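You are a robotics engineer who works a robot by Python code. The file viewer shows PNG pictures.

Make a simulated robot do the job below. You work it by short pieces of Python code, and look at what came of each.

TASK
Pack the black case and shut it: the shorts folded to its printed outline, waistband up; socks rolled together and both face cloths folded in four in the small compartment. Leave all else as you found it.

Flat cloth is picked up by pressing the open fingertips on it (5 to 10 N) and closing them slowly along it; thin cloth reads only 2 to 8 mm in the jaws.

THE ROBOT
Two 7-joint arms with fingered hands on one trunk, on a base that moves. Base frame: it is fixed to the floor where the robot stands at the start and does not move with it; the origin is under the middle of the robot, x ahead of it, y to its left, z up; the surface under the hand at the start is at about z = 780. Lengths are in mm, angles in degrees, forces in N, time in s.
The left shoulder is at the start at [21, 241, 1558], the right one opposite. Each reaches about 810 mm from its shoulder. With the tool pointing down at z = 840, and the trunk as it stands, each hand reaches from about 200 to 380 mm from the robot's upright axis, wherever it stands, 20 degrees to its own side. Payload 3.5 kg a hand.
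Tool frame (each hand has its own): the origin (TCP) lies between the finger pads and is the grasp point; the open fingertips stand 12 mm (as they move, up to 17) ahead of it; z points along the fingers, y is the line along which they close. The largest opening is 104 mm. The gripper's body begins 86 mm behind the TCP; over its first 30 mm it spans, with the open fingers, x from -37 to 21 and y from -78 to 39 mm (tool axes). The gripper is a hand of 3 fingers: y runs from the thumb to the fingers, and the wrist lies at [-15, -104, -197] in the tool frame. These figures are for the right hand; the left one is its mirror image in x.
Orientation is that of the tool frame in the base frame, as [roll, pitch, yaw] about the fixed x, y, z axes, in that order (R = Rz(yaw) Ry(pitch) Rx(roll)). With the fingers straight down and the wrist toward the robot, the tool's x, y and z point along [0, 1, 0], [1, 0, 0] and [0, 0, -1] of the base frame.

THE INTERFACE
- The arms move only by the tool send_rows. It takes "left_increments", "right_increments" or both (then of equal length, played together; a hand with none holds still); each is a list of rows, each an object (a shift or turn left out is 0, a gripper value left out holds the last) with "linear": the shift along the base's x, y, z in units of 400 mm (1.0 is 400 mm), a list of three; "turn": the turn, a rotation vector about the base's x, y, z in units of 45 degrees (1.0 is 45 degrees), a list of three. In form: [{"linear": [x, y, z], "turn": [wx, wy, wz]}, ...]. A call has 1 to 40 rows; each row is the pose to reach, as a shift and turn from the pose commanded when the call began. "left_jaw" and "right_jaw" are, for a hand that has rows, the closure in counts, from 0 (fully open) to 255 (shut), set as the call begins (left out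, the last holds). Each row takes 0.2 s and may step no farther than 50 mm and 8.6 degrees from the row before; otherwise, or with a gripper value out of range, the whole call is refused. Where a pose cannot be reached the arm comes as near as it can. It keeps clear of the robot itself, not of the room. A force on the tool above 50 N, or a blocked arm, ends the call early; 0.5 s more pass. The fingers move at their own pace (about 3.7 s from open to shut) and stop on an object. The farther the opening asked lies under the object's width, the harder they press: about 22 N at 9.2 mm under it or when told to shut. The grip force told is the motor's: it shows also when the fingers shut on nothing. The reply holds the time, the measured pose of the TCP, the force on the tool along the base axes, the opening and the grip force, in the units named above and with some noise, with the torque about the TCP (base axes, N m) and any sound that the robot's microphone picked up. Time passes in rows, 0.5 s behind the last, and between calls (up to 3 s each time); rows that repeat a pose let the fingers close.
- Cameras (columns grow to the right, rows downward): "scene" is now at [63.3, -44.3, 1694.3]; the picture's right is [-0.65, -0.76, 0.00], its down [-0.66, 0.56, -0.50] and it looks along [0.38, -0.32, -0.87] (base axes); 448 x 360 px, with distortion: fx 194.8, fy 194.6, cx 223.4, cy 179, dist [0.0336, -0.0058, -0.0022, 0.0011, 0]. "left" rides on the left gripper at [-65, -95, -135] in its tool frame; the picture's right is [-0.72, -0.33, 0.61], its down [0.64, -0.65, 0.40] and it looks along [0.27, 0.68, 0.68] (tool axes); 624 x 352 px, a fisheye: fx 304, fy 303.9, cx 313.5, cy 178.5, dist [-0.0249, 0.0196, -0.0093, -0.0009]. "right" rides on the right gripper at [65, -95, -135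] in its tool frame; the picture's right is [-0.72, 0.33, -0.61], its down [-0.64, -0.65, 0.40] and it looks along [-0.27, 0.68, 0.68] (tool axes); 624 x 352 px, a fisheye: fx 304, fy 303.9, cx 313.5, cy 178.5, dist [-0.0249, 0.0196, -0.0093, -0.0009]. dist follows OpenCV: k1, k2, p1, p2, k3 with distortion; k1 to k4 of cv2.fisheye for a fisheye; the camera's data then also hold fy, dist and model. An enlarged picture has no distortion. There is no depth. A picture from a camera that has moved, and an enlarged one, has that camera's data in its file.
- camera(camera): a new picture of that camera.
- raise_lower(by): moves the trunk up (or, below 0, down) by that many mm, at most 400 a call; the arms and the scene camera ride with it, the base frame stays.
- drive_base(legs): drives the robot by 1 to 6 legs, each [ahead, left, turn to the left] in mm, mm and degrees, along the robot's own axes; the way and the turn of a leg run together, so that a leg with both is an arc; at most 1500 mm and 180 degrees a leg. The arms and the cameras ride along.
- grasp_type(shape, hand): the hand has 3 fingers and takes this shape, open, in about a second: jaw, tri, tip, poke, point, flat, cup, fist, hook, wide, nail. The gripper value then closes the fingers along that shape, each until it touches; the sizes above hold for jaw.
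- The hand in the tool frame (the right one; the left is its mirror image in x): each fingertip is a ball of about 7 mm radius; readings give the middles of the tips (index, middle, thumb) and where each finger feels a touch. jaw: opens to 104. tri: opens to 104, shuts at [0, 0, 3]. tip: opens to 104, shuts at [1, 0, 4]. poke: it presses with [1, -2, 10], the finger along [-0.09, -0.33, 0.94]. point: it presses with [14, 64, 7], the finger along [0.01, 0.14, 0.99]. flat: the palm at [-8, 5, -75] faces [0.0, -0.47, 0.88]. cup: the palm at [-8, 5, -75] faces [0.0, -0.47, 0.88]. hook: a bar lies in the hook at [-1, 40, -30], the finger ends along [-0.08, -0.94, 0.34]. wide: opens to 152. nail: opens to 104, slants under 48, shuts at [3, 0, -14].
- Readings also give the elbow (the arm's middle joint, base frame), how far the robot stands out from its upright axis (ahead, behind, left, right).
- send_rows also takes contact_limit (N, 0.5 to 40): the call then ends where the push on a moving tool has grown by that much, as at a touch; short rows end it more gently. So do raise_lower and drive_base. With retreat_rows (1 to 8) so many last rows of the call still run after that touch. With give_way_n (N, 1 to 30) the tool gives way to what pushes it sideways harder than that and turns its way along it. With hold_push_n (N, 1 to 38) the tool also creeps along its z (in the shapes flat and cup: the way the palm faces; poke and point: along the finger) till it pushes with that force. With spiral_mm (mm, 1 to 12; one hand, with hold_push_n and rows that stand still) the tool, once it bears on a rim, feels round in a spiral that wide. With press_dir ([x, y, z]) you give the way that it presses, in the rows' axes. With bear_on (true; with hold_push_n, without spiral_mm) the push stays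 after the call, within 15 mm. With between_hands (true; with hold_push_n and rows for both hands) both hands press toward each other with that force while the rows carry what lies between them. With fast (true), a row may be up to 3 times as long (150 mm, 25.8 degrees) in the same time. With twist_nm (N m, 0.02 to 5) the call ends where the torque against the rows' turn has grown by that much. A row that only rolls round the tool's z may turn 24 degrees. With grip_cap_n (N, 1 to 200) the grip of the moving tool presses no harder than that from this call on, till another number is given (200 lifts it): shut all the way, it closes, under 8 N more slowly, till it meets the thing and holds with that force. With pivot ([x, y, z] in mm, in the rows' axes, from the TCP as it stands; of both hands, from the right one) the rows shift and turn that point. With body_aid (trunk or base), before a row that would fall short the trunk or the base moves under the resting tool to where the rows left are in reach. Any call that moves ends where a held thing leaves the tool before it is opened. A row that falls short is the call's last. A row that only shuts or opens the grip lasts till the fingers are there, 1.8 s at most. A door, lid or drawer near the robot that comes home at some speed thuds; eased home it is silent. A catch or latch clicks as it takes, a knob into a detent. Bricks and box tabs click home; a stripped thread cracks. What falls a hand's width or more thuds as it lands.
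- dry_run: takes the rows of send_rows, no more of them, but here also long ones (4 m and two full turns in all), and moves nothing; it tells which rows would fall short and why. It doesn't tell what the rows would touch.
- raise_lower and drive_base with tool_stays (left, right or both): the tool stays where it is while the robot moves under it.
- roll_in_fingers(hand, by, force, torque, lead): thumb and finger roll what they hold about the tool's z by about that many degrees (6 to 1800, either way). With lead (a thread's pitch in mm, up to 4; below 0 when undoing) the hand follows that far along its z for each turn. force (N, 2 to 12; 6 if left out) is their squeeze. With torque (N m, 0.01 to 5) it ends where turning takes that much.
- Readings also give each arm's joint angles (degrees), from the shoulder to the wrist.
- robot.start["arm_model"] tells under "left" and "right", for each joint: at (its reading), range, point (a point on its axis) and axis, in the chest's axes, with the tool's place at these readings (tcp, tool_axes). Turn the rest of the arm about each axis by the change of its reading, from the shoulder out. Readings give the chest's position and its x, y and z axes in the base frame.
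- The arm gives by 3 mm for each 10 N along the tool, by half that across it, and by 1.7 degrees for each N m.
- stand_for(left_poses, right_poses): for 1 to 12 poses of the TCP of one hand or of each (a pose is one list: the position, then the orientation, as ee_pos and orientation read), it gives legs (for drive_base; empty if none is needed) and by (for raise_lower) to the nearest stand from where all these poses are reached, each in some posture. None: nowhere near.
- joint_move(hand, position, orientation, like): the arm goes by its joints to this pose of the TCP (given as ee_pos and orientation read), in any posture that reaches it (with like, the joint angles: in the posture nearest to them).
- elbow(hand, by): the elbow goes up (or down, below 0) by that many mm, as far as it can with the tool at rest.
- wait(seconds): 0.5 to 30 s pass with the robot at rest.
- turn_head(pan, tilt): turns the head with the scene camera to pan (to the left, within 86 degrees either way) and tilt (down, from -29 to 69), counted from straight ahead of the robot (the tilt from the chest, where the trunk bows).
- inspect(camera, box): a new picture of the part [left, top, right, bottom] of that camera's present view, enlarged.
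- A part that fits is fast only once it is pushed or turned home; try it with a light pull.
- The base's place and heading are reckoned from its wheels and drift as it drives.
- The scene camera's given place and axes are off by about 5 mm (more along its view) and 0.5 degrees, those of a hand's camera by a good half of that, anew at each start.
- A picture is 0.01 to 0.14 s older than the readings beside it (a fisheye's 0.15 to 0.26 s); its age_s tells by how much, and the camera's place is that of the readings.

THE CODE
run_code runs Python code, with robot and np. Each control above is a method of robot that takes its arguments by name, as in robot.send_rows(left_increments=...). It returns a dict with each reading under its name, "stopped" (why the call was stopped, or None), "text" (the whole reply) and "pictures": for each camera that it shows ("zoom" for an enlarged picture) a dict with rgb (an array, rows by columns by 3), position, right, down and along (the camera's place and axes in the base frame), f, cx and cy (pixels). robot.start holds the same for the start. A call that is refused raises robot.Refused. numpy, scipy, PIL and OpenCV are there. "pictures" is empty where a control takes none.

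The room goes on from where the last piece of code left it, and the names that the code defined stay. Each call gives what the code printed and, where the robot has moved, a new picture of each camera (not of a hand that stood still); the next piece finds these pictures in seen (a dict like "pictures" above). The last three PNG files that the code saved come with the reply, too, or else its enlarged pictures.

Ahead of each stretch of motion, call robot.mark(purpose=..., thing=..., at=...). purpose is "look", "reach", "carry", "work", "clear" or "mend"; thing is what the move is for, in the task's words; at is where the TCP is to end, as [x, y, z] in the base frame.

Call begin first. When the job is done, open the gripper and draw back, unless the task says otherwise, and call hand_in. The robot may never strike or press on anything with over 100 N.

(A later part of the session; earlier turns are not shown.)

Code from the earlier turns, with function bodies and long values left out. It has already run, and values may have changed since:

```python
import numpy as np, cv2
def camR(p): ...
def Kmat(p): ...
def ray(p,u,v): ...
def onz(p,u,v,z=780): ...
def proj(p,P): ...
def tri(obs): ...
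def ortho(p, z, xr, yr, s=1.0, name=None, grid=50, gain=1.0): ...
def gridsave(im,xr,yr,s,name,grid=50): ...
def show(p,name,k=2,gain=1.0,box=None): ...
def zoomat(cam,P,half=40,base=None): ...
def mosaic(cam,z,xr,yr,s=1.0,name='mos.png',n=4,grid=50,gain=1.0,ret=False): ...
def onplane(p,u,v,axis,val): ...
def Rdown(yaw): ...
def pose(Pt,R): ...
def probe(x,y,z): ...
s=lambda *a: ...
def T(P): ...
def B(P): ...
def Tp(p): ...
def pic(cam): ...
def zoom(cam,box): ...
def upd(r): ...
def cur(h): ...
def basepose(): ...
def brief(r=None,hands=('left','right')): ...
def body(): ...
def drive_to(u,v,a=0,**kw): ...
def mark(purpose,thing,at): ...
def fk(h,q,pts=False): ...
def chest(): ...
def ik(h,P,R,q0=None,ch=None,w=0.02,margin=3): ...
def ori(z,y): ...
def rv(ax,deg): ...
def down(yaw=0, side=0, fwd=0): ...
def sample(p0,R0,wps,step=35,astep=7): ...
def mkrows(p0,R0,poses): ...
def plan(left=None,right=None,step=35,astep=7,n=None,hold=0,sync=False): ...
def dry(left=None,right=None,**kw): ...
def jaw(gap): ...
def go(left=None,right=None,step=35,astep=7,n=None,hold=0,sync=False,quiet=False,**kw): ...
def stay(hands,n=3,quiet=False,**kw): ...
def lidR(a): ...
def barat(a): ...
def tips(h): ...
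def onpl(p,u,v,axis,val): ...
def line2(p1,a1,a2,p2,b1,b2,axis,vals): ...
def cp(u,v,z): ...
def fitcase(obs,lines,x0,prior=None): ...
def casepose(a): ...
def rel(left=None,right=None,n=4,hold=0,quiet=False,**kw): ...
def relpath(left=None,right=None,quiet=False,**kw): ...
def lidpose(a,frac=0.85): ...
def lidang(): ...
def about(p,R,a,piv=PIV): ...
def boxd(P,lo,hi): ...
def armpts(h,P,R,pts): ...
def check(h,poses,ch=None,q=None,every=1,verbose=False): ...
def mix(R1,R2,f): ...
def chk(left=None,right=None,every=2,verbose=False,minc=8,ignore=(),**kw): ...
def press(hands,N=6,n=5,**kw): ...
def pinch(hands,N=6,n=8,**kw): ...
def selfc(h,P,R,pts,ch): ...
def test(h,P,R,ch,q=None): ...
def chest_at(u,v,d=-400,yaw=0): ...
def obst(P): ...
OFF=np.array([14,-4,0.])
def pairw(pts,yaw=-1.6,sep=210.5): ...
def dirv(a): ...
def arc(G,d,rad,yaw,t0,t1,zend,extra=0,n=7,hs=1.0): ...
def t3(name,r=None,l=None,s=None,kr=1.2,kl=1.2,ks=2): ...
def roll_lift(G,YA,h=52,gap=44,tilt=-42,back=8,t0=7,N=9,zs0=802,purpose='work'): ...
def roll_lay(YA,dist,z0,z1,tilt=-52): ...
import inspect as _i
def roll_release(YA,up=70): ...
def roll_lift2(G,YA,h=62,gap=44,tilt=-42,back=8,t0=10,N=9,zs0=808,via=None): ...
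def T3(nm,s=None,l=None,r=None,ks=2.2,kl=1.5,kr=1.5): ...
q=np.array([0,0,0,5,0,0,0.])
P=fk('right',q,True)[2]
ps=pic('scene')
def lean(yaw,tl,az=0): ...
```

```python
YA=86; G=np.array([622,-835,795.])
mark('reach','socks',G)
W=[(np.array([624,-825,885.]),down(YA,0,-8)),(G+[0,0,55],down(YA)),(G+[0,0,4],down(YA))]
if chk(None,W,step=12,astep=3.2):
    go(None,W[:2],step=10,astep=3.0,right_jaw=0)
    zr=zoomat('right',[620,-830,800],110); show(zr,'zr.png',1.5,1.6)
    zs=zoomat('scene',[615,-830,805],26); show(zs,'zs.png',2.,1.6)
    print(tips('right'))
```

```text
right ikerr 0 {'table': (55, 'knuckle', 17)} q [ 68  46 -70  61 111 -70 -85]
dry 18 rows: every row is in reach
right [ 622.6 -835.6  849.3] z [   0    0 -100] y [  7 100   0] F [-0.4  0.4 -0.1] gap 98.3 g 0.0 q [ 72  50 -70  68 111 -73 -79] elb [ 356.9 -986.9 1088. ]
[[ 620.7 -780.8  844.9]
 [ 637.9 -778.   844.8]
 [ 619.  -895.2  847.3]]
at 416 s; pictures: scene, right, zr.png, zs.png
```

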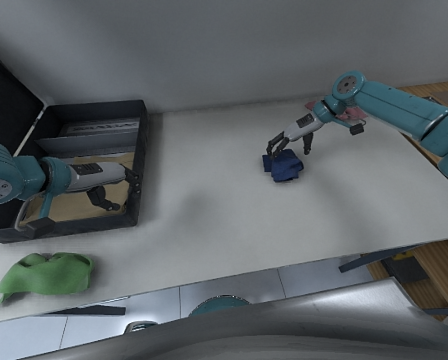

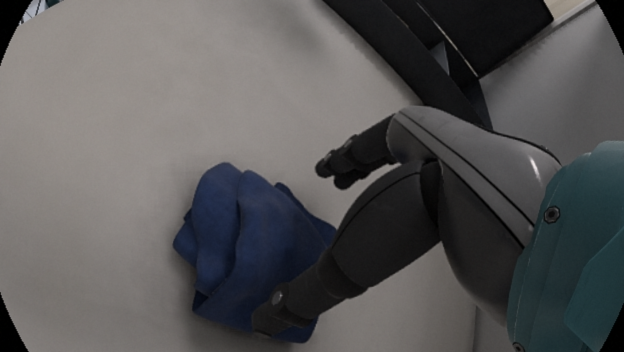

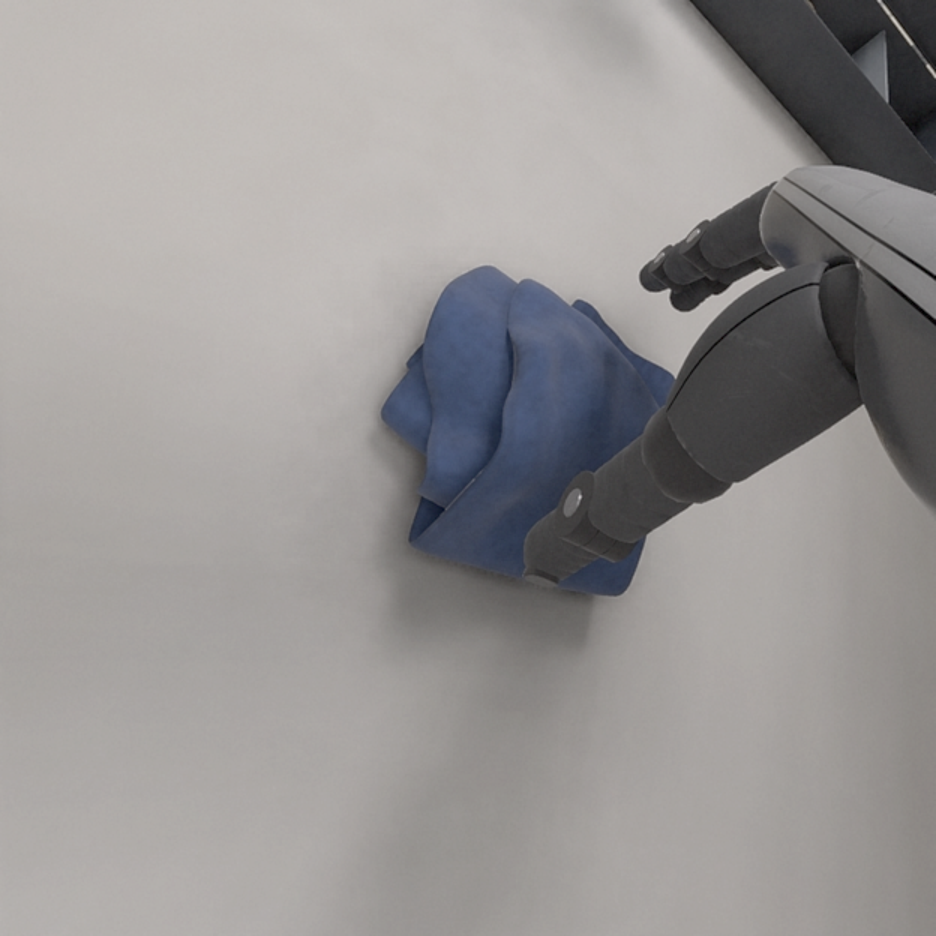

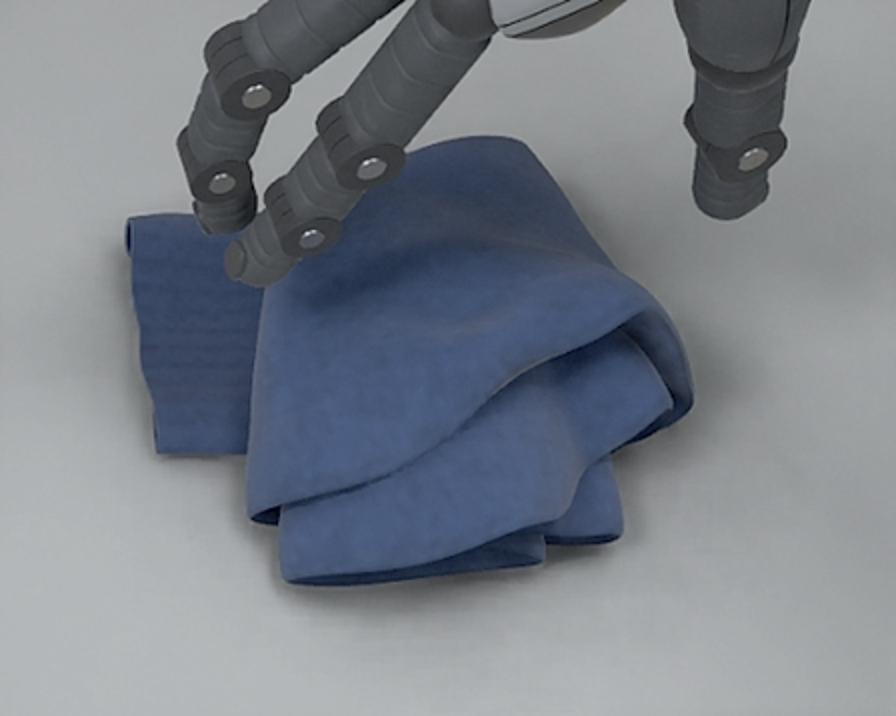

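```python
go(None,[(np.array([626,-833,800.]),down(YA))],step=14,quiet=True)
rel(None,[0,0,-5],n=2,hold=3,hold_push_n=4)
mark('carry','socks',[908,-262,805])
stay('right',16,hold_push_n=4,right_jaw=jaw(14),grip_cap_n=10)
zr=zoomat('right',[620,-830,800],110); show(zr,'zr.png',1.5,1.6)
zs=zoomat('scene',[615,-830,805],26); show(zs,'zs.png',2.,1.6)
zl=zoomat('left',[605,-820,800],40); show(zl,'zl.png',1.5,1.6)
print(tips('right'))
```

```text
right [ 626.  -832.4  792.8] z [   0    0 -100] y [  7 100   0] F [-0.6 -0.7  4. ] gap 97.3 g 0.1 q [ 68  44 -72  59 112 -69 -86] elb [ 365.9 -967.5 1066. ]
right [ 625.8 -831.9  794.1] z [  -1    0 -100] y [  7 100   0] F [-0.8  0.7  3.9] gap 13.0 g 0.3 q [ 69  44 -72  58 112 -70 -86] elb [ 367.6 -966.1 1067. ]
[[ 620.5 -818.7  789.5]
 [ 637.7 -819.8  790.1]
 [ 625.9 -849.9  791. ]]
at 425 s; pictures: scene, right, zr.png, zs.png, zl.png
```

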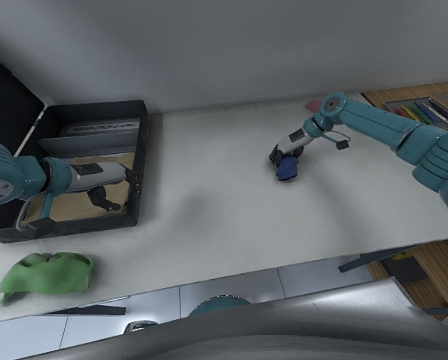

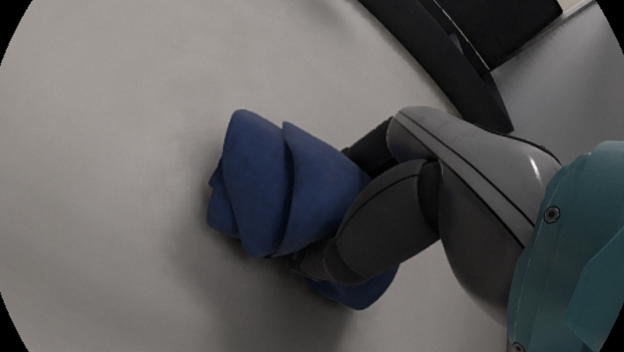

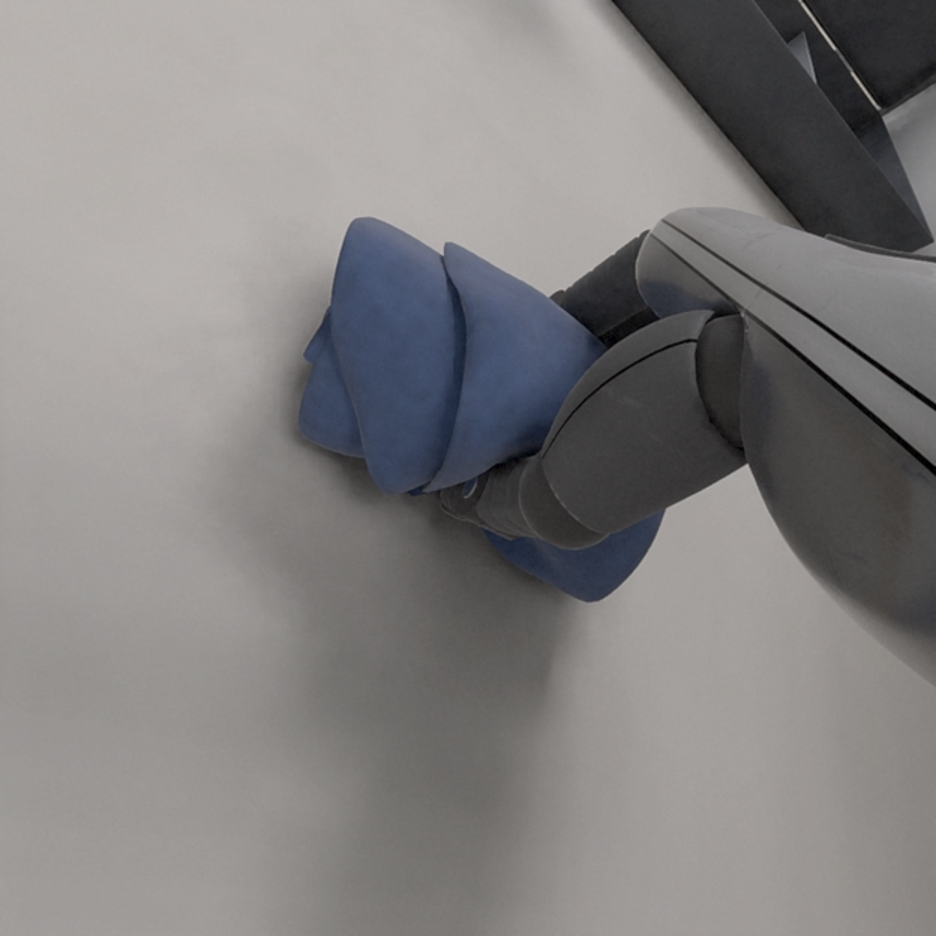

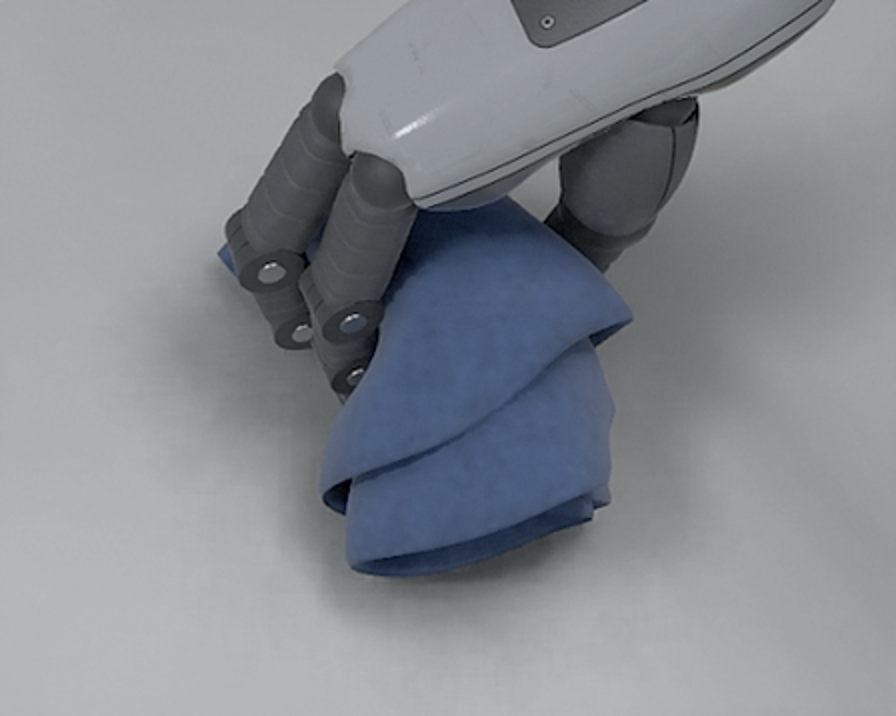

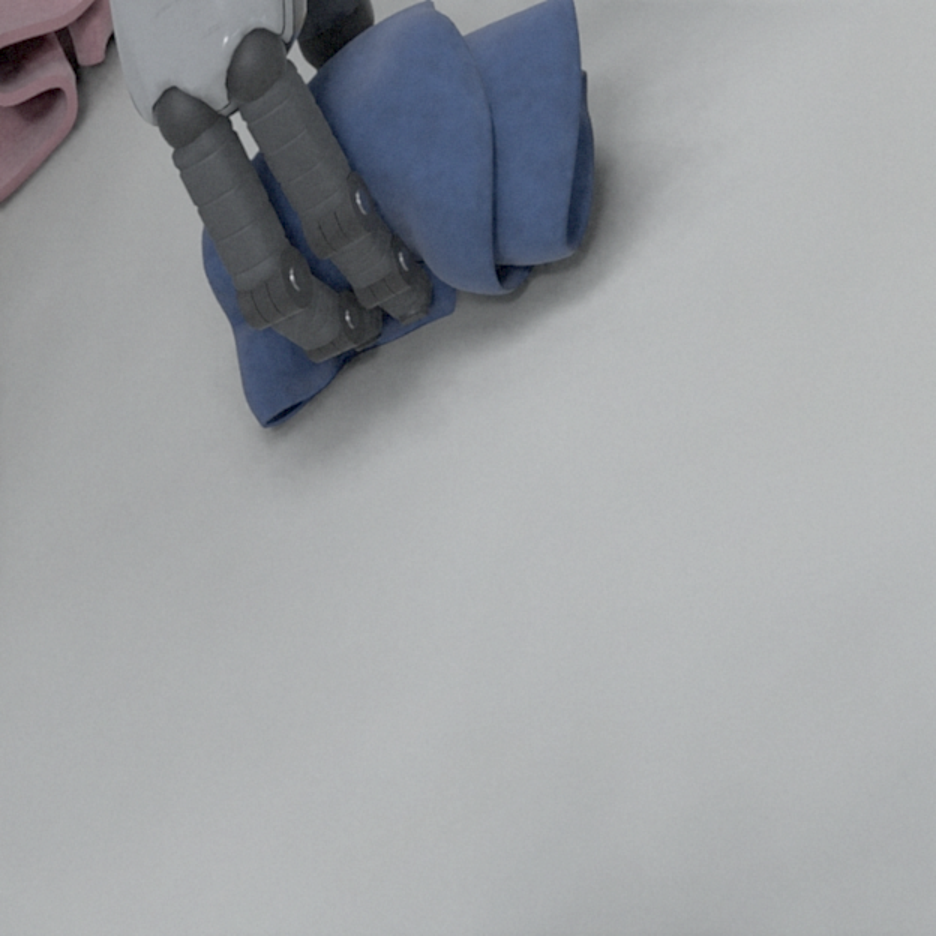

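```python
stay('right',4,hold_push_n=4,right_jaw=255,grip_cap_n=200)
Rw=[(np.array([630,-828,850.]),down(84)),(np.array([680,-770,915.]),lean(50,4)),(np.array([766,-650,935.]),lean(2,8))]
Lw=[(np.array([534,-423,938.]),down(-50))]
if chk(Lw,Rw,step=30):
    go(Lw,Rw,step=28)
    zr=pic('right'); show(zr,'zr.png',1.5,1.4)
    zs=zoomat('scene',[766,-650,940],30); show(zs,'zs.png',2.,1.6)
```

```text
right [ 625.7 -832.   793.2] z [   0    0 -100] y [  7 100   0] F [ 1.2 -0.2  3.9] gap 10.8 g 22.1 q [ 68  44 -72  59 112 -69 -86] elb [ 366.6 -966.3 1066. ]
left ikerr 0 {} q [ 53  41 -44 126  58 -82  15]
right ikerr 0 {} q [ 81  23 -74  77  37 -67  55]
dry 14 rows: every row is in reach
left [ 534.6 -423.1  937.9] z [   0    0 -100] y [ 64 -77   0] F [0.2 1.4 0.4] gap 32.2 g 0.1 q [ 53  41 -44 126  58 -82  14] elb [ 353.1 -112.7 1017. ]
right [ 766.2 -650.2  933.7] z [ 14   0 -99] y [99  4 14] F [-0.2 -0.3 -0.1] gap 10.2 g 21.7 q [ 84  24 -79  77  39 -64  58] elb [ 440.6 -870.9 1111. ]
at 433 s; pictures: scene, right, left, zr.png, zs.png
```

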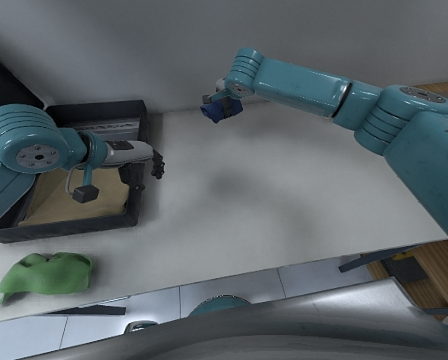

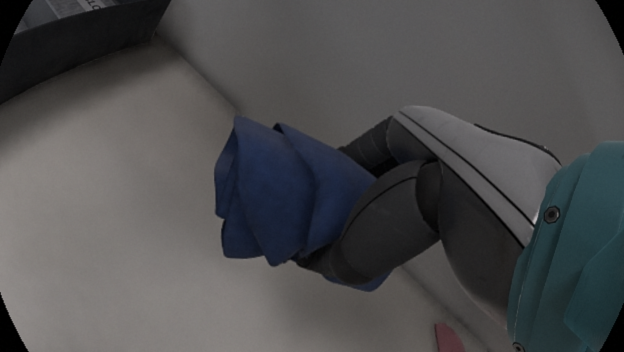

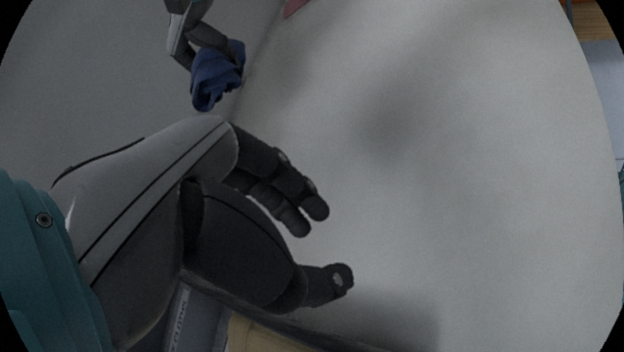

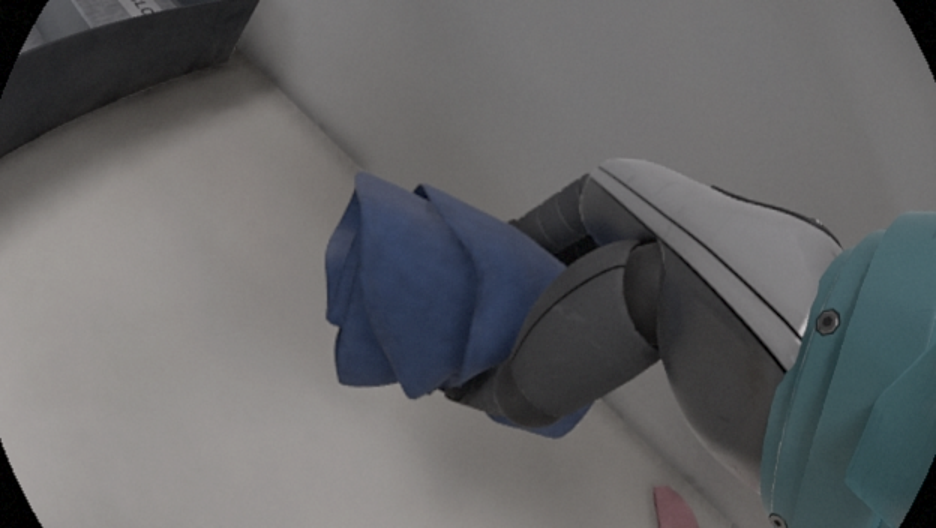

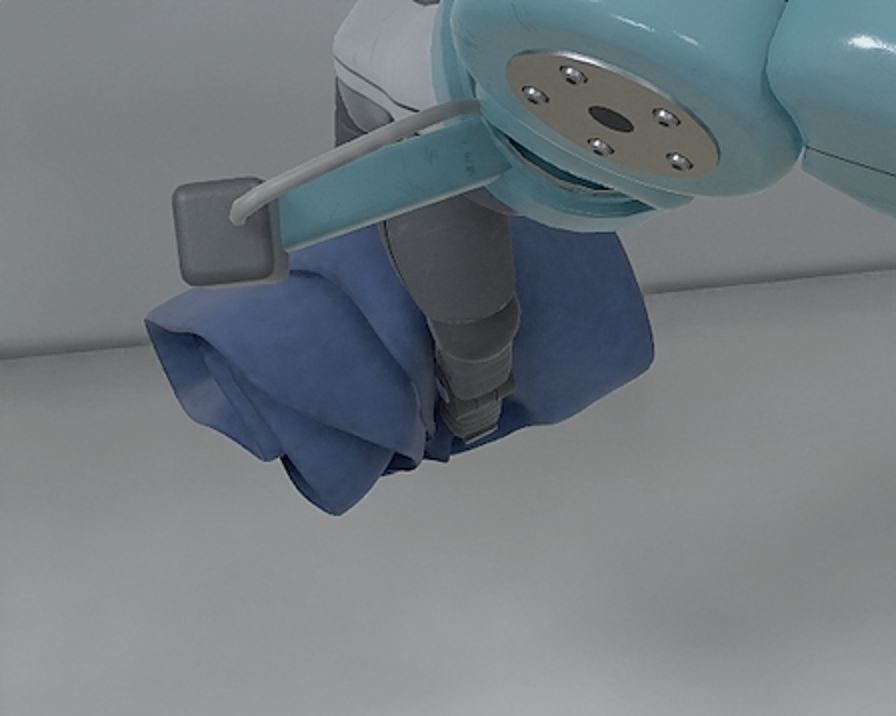

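```python
r=drive_to(112,-340,10); brief(r,[]); body()
r=upd(robot.raise_lower(by=-112,tool_stays='both')); brief(r); body()
mosaic('scene',850,(450,1060),(-450,80),1.5,'mos.png',gain=1.7,grid=50)
zr=pic('right'); show(zr,'zr.png',1.6,1.6)
```

```text
base [ 111.8 -340.3    9.5] chest [ 164.6 -332.1 1179.2] pitch 8.6 travel [-273.0, 481.0] out [720.0, 240.0, 500.0, 400.0] head [-9.9, 55.0] t 438.2
left [ 528.7 -155.5  938.5] z [   0    0 -100] y [ 76 -64   0] F [0.  0.4 0.2] gap 32.2 g 0.1 q [ 73  37 -36 133  72 -99  26] elb [377.1 119.1 952. ]
right [ 796.  -339.   933.4] z [ 14   2 -99] y [97 21 14] F [ 0.1 -0.4  0.1] gap 10.2 g 21.8 q [ 99  28 -72  91  46 -81  57] elb [ 558.1 -626.3 1044. ]
base [ 111.8 -339.8    9.5] chest [ 204.6 -325.2 1069.6] pitch 15.2 travel [-161.0, 593.0] out [720.0, 240.0, 480.0, 430.0] head [-9.9, 55.0] t 440.6
at 441 s; pictures: scene, right, left, mos.png, zr.png
```

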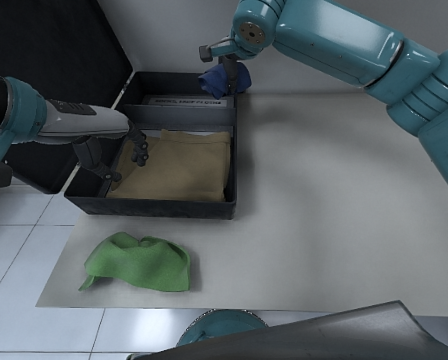

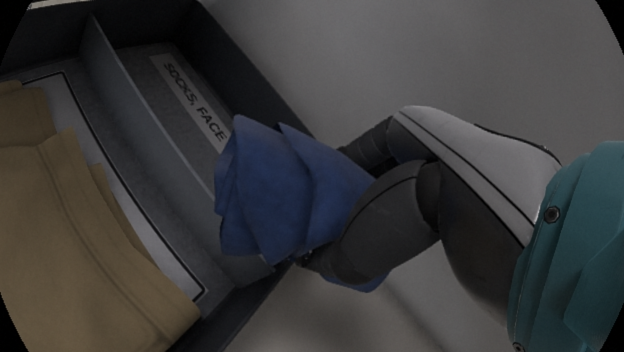

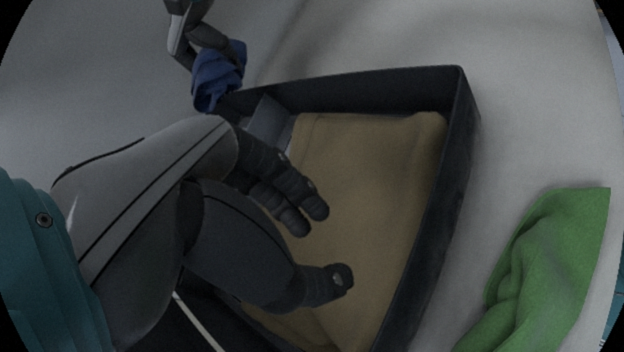

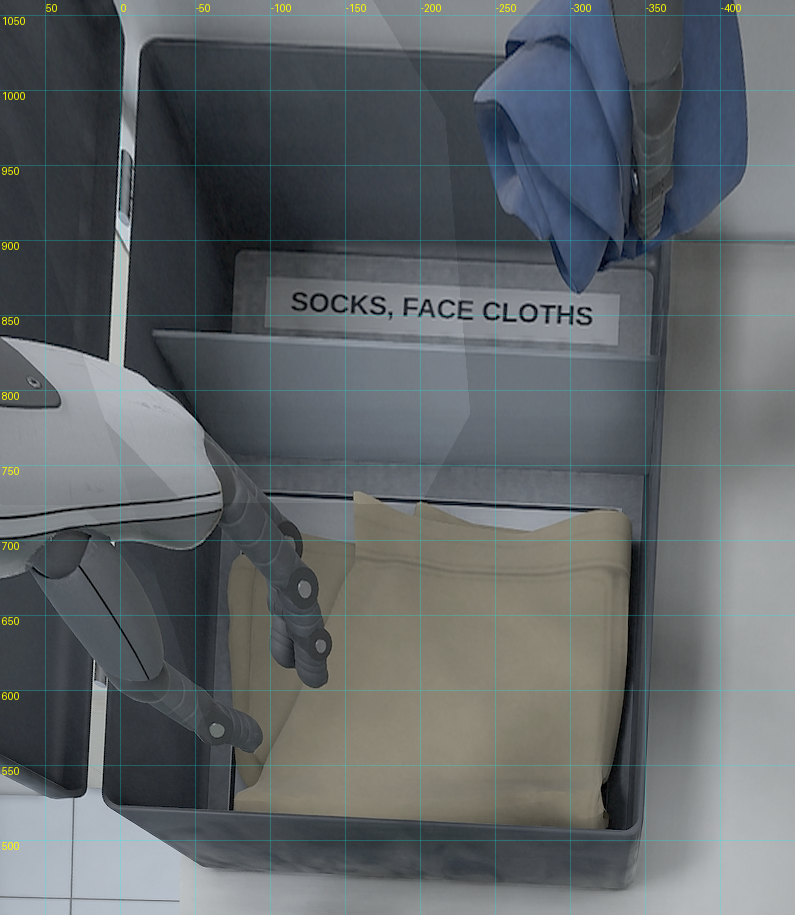

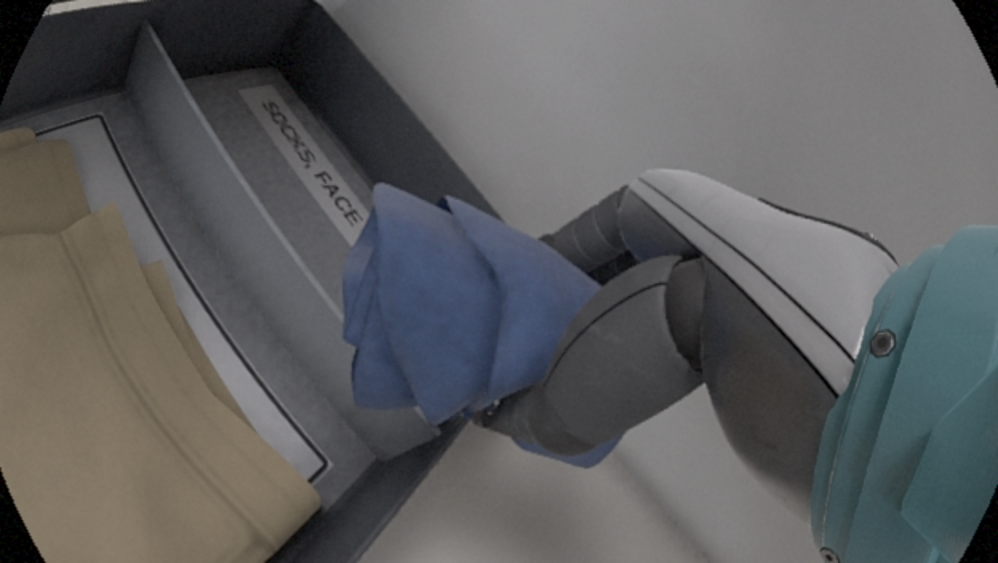

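```python
ps=pic('scene')
def viaM(P): return proj(ps,P)[0]
def m2p(c,r_,z=850,u1=1060,v1=80,s=1.5): return [u1-r_/s,v1-c/s,z]
for nm,m,r_ in (('div right',(657,357),(438,432)),('div left',(153,332),(147,24)),('far floor left',(236,250),(277,68)),('div floor right',(643,475),(381,460))):
    a=viaM(m2p(*m)); print(nm,tri([(ps,a[0],a[1]),(zr,r_[0]/1.6,r_[1]/1.6)]))
print('far rim',onz(zr,318/1.6,3/1.6,856),onz(zr,497/1.6,215/1.6,856))
print('right rim',onz(zr,465/1.6,432/1.6,856),onz(zr,358/1.6,560/1.6,856))
```

```text
div right (array([ 826.4, -360.2,  848.4]), [2.3, 2.3])
div left (array([859.3, -10.7, 834.4]), [1.5, 1.5])
far floor left (array([1038.8,  -16.8,  759.1]), [1.3, 1.3])
div floor right (array([ 824.8, -358.3,  784.7]), [4.5, 4.5])
far rim [1023.9  -31.3  856. ] [1009.8 -294.9  856. ]
right rim [ 835.2 -372.4  856. ] [ 739.8 -365.4  856. ]
at 441 s; pictures: none, as the robot has not moved
```

```python
OFF=np.array([22.,-18,0])
mark('carry','socks',[920,-300,802])
Rp=lean(0,9)
W=[(np.array([880,-310,915.]),lean(3,9)),(np.array([920,-300,880.]),Rp),(np.array([920,-300,822.]),Rp)]
if chk(None,W+[(np.array([920,-300,800.]),Rp)],step=20,ignore=('case',)):
    go(None,W,step=20)
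    zr=pic('right'); show(zr,'zr.png',1.6,1.6)
    zs=zoomat('scene',[915,-300,830],36); show(zs,'zs.png',2.,1.8)
```

```text
right ikerr 0 {'case': (-20, 'thumb', 11), 'table': (49, 'thumb', 11)} q [ 95 -10 -76  12  41 -46  45]
dry 12 rows: every row is in reach
right [ 920.5 -301.4  822.4] z [ 16   0 -99] y [99  0 16] F [0.6 0.3 0.1] gap 9.9 g 21.7 q [ 97  -4 -79  24  43 -52  50] elb [ 548.1 -462.6 1023. ]
at 444 s; pictures: scene, right, zr.png, zs.png
```

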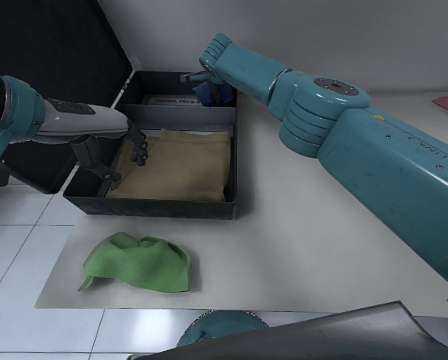

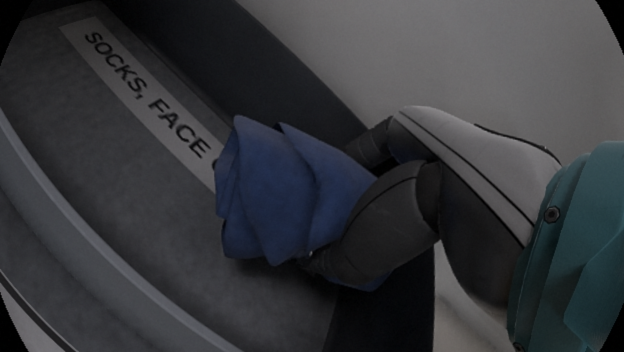

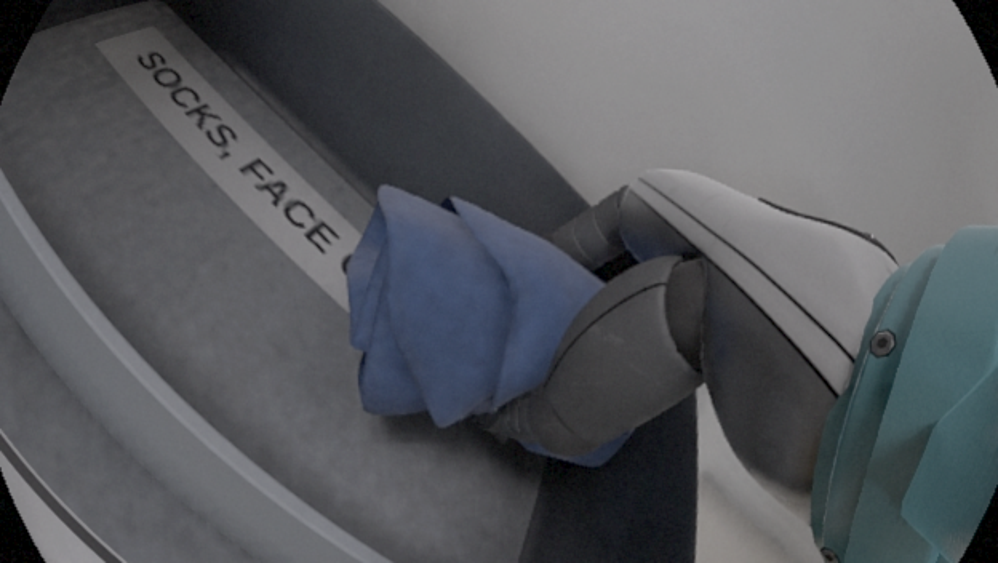

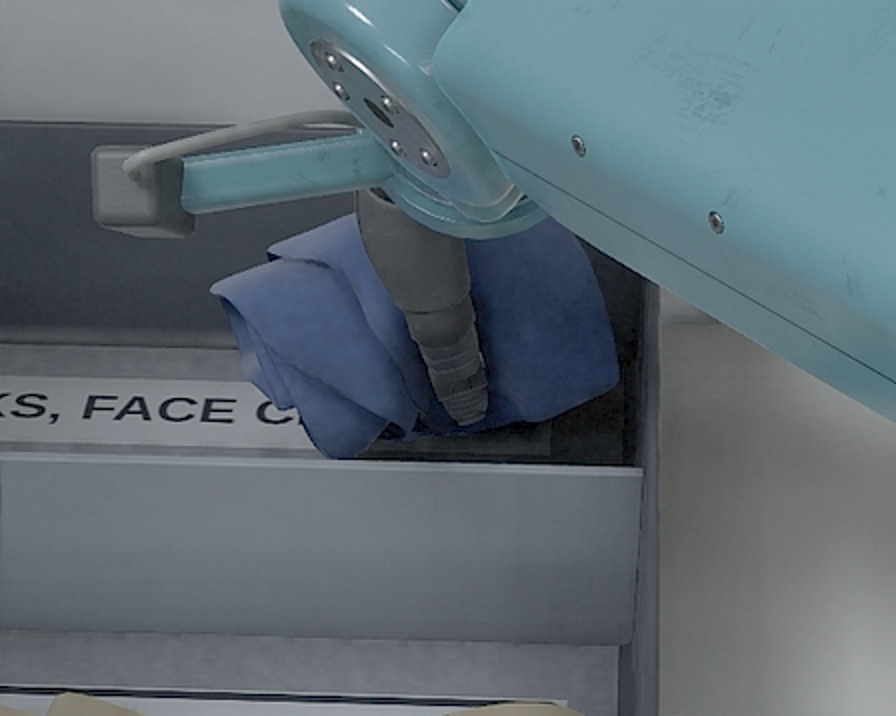

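```python
go(None,[(np.array([920,-303,803.]),Rp)],step=7,contact_limit=5)
mark('clear','socks',[900,-310,910])
p,R=cur('right')
rel(None,[0,0,7],n=6,hold=6,right_jaw=jaw(72))
zr=pic('right'); show(zr,'zr.png',1.6,1.6)
zs=zoomat('scene',[915,-300,830],36); show(zs,'zs.png',2.,1.8)
```

```text
right [ 919.7 -302.4  802.5] z [ 16   0 -99] y [99  0 16] F [ 0.2 -0.1  0.3] gap 9.9 g 21.7 q [ 95  -5 -79  21  42 -50  50] elb [ 544.6 -456.2 1014. ]
right [ 920.  -302.3  810. ] z [ 16   0 -99] y [99  0 16] F [ 0.5 -0.3  0.2] gap 71.6 g 0.1 q [ 96  -5 -79  23  42 -51  50] elb [ 546.3 -458.9 1017. ]
at 448 s; pictures: scene, right, zr.png, zs.png
```

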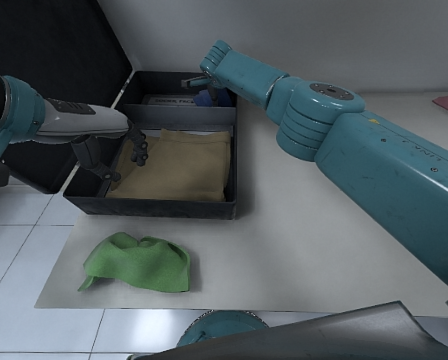

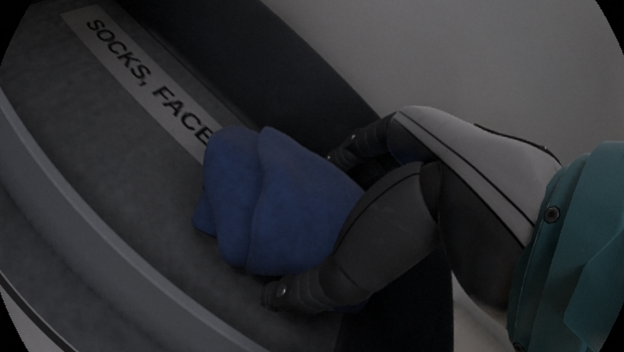

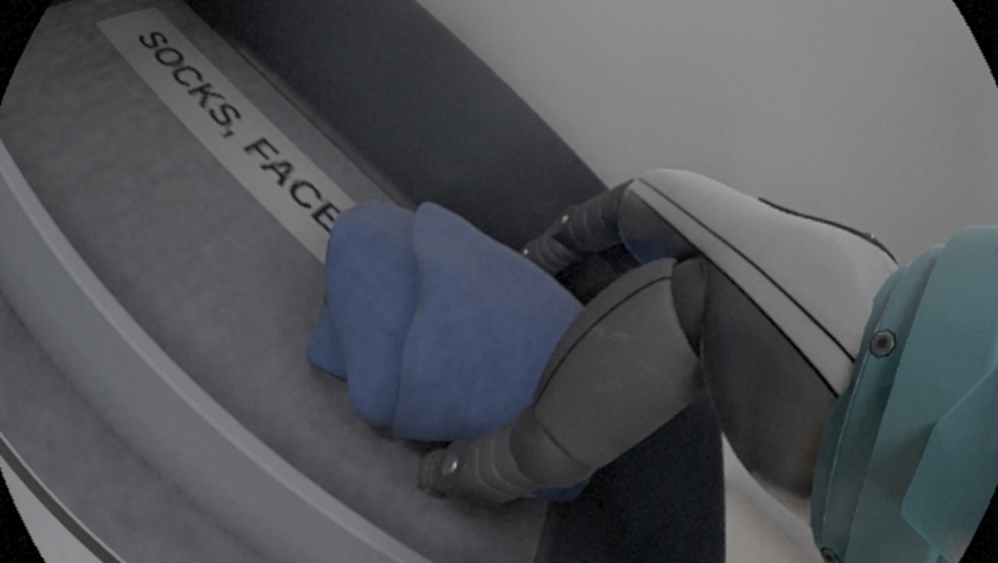

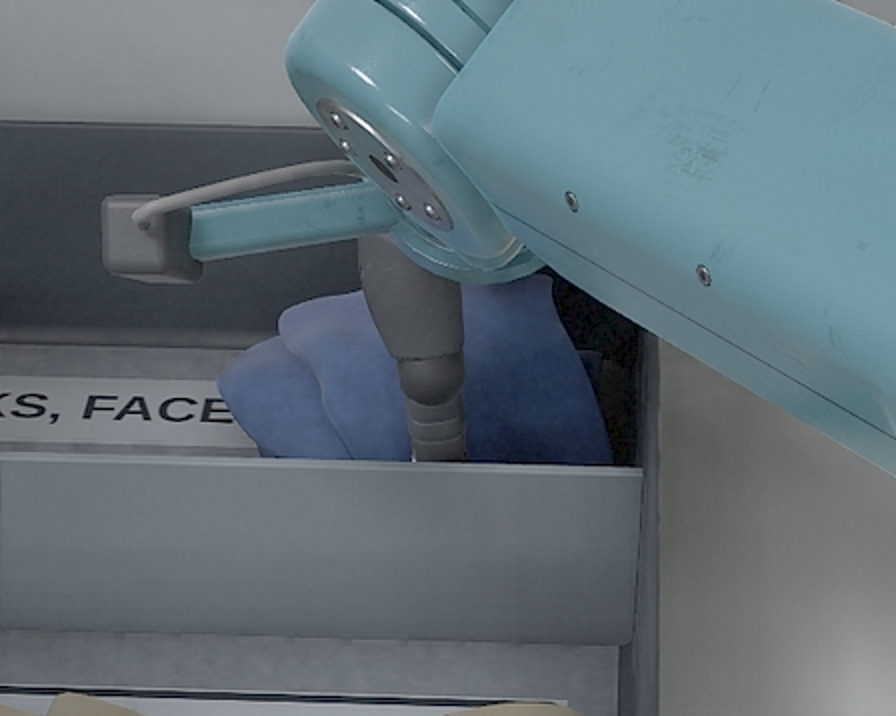

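```python
p,R=cur('right')
W=[(p+[0,0,45],R),(np.array([905,-312,915.]),R)]
go(None,W,step=16,right_jaw=jaw(82))
zr=zoomat('right',[920,-300,805],70); show(zr,'zr.png',1.5,2.0)
mosaic('scene',790,(300,520),(-340,-10),3,'mos.png',gain=1.3,grid=50)
zl=zoomat('left',[400,-200,795],110); show(zl,'zl.png',1.5,1.4)
```

```text
right [ 904.4 -311.5  915.2] z [ 16   0 -99] y [99 -1 16] F [0.5 0.5 0. ] gap 80.9 g 0.1 q [104   6 -78  45  45 -67  53] elb [ 563.4 -512.4 1062. ]
at 450 s; pictures: scene, right, zr.png, mos.png, zl.png
```

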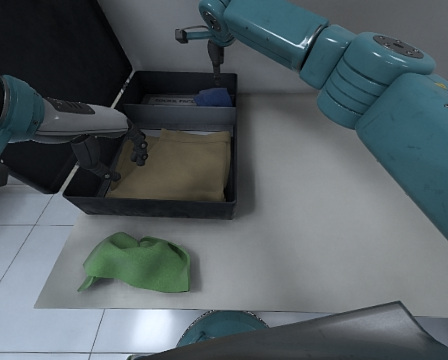

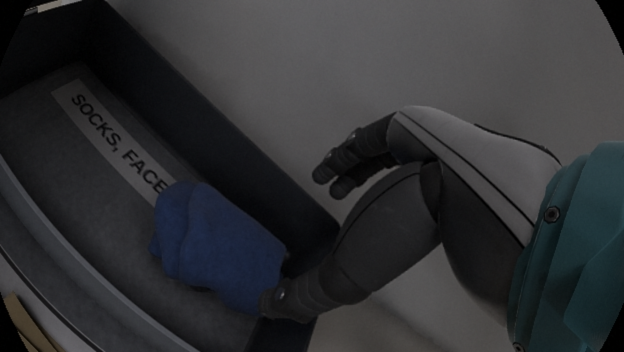

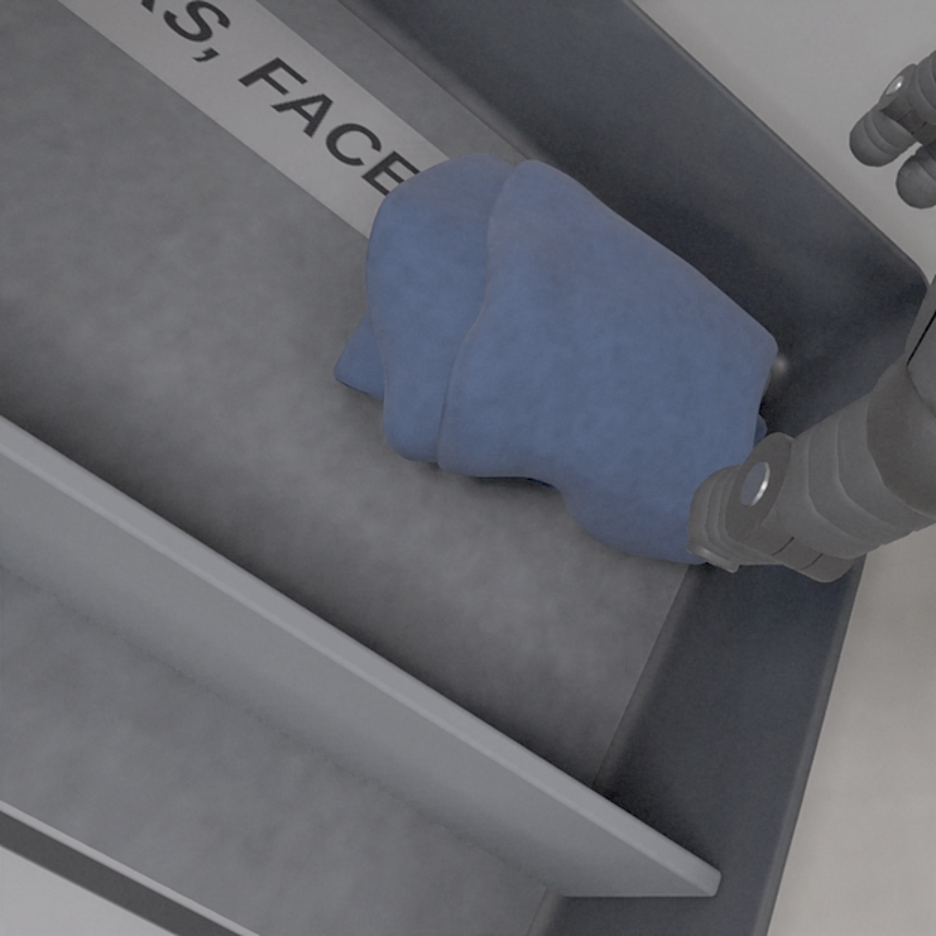

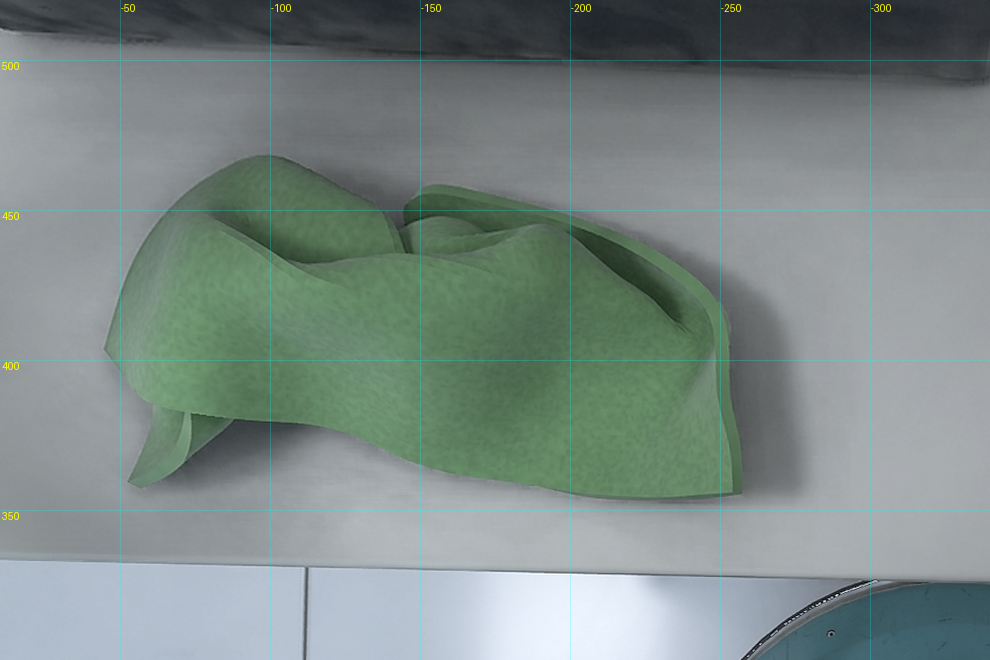

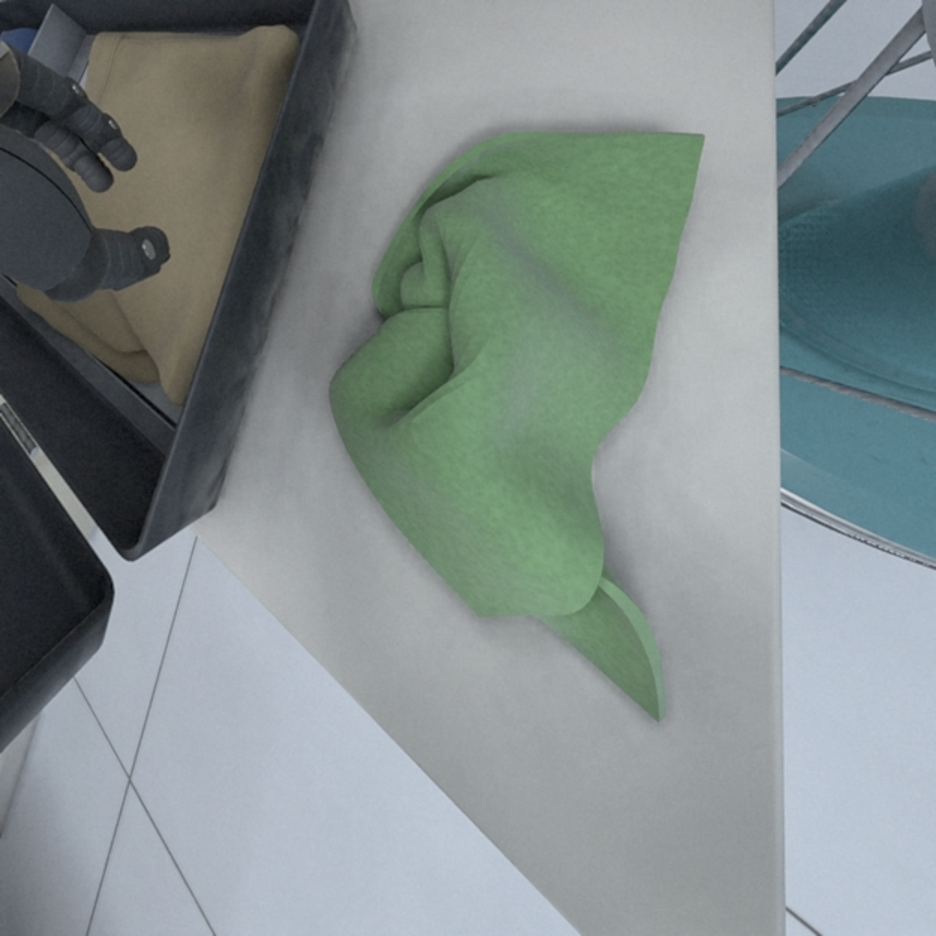

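```python
zs=zoomat('scene',[405,-155,795],52); show(zs,'zs.png',2.4,1.4)
zl=zoomat('left',[400,-120,795],75); show(zl,'zl.png',1.6,1.4)
pr=pic('right'); print(proj(pr,[400,-150,790]))
zs2=zoomat('scene',[390,-80,795],26); show(zs2,'zs2.png',2.2,1.4)
```

```text
[[-10000. -10000.]]
at 450 s; pictures: zs.png, zl.png, zs2.png
```

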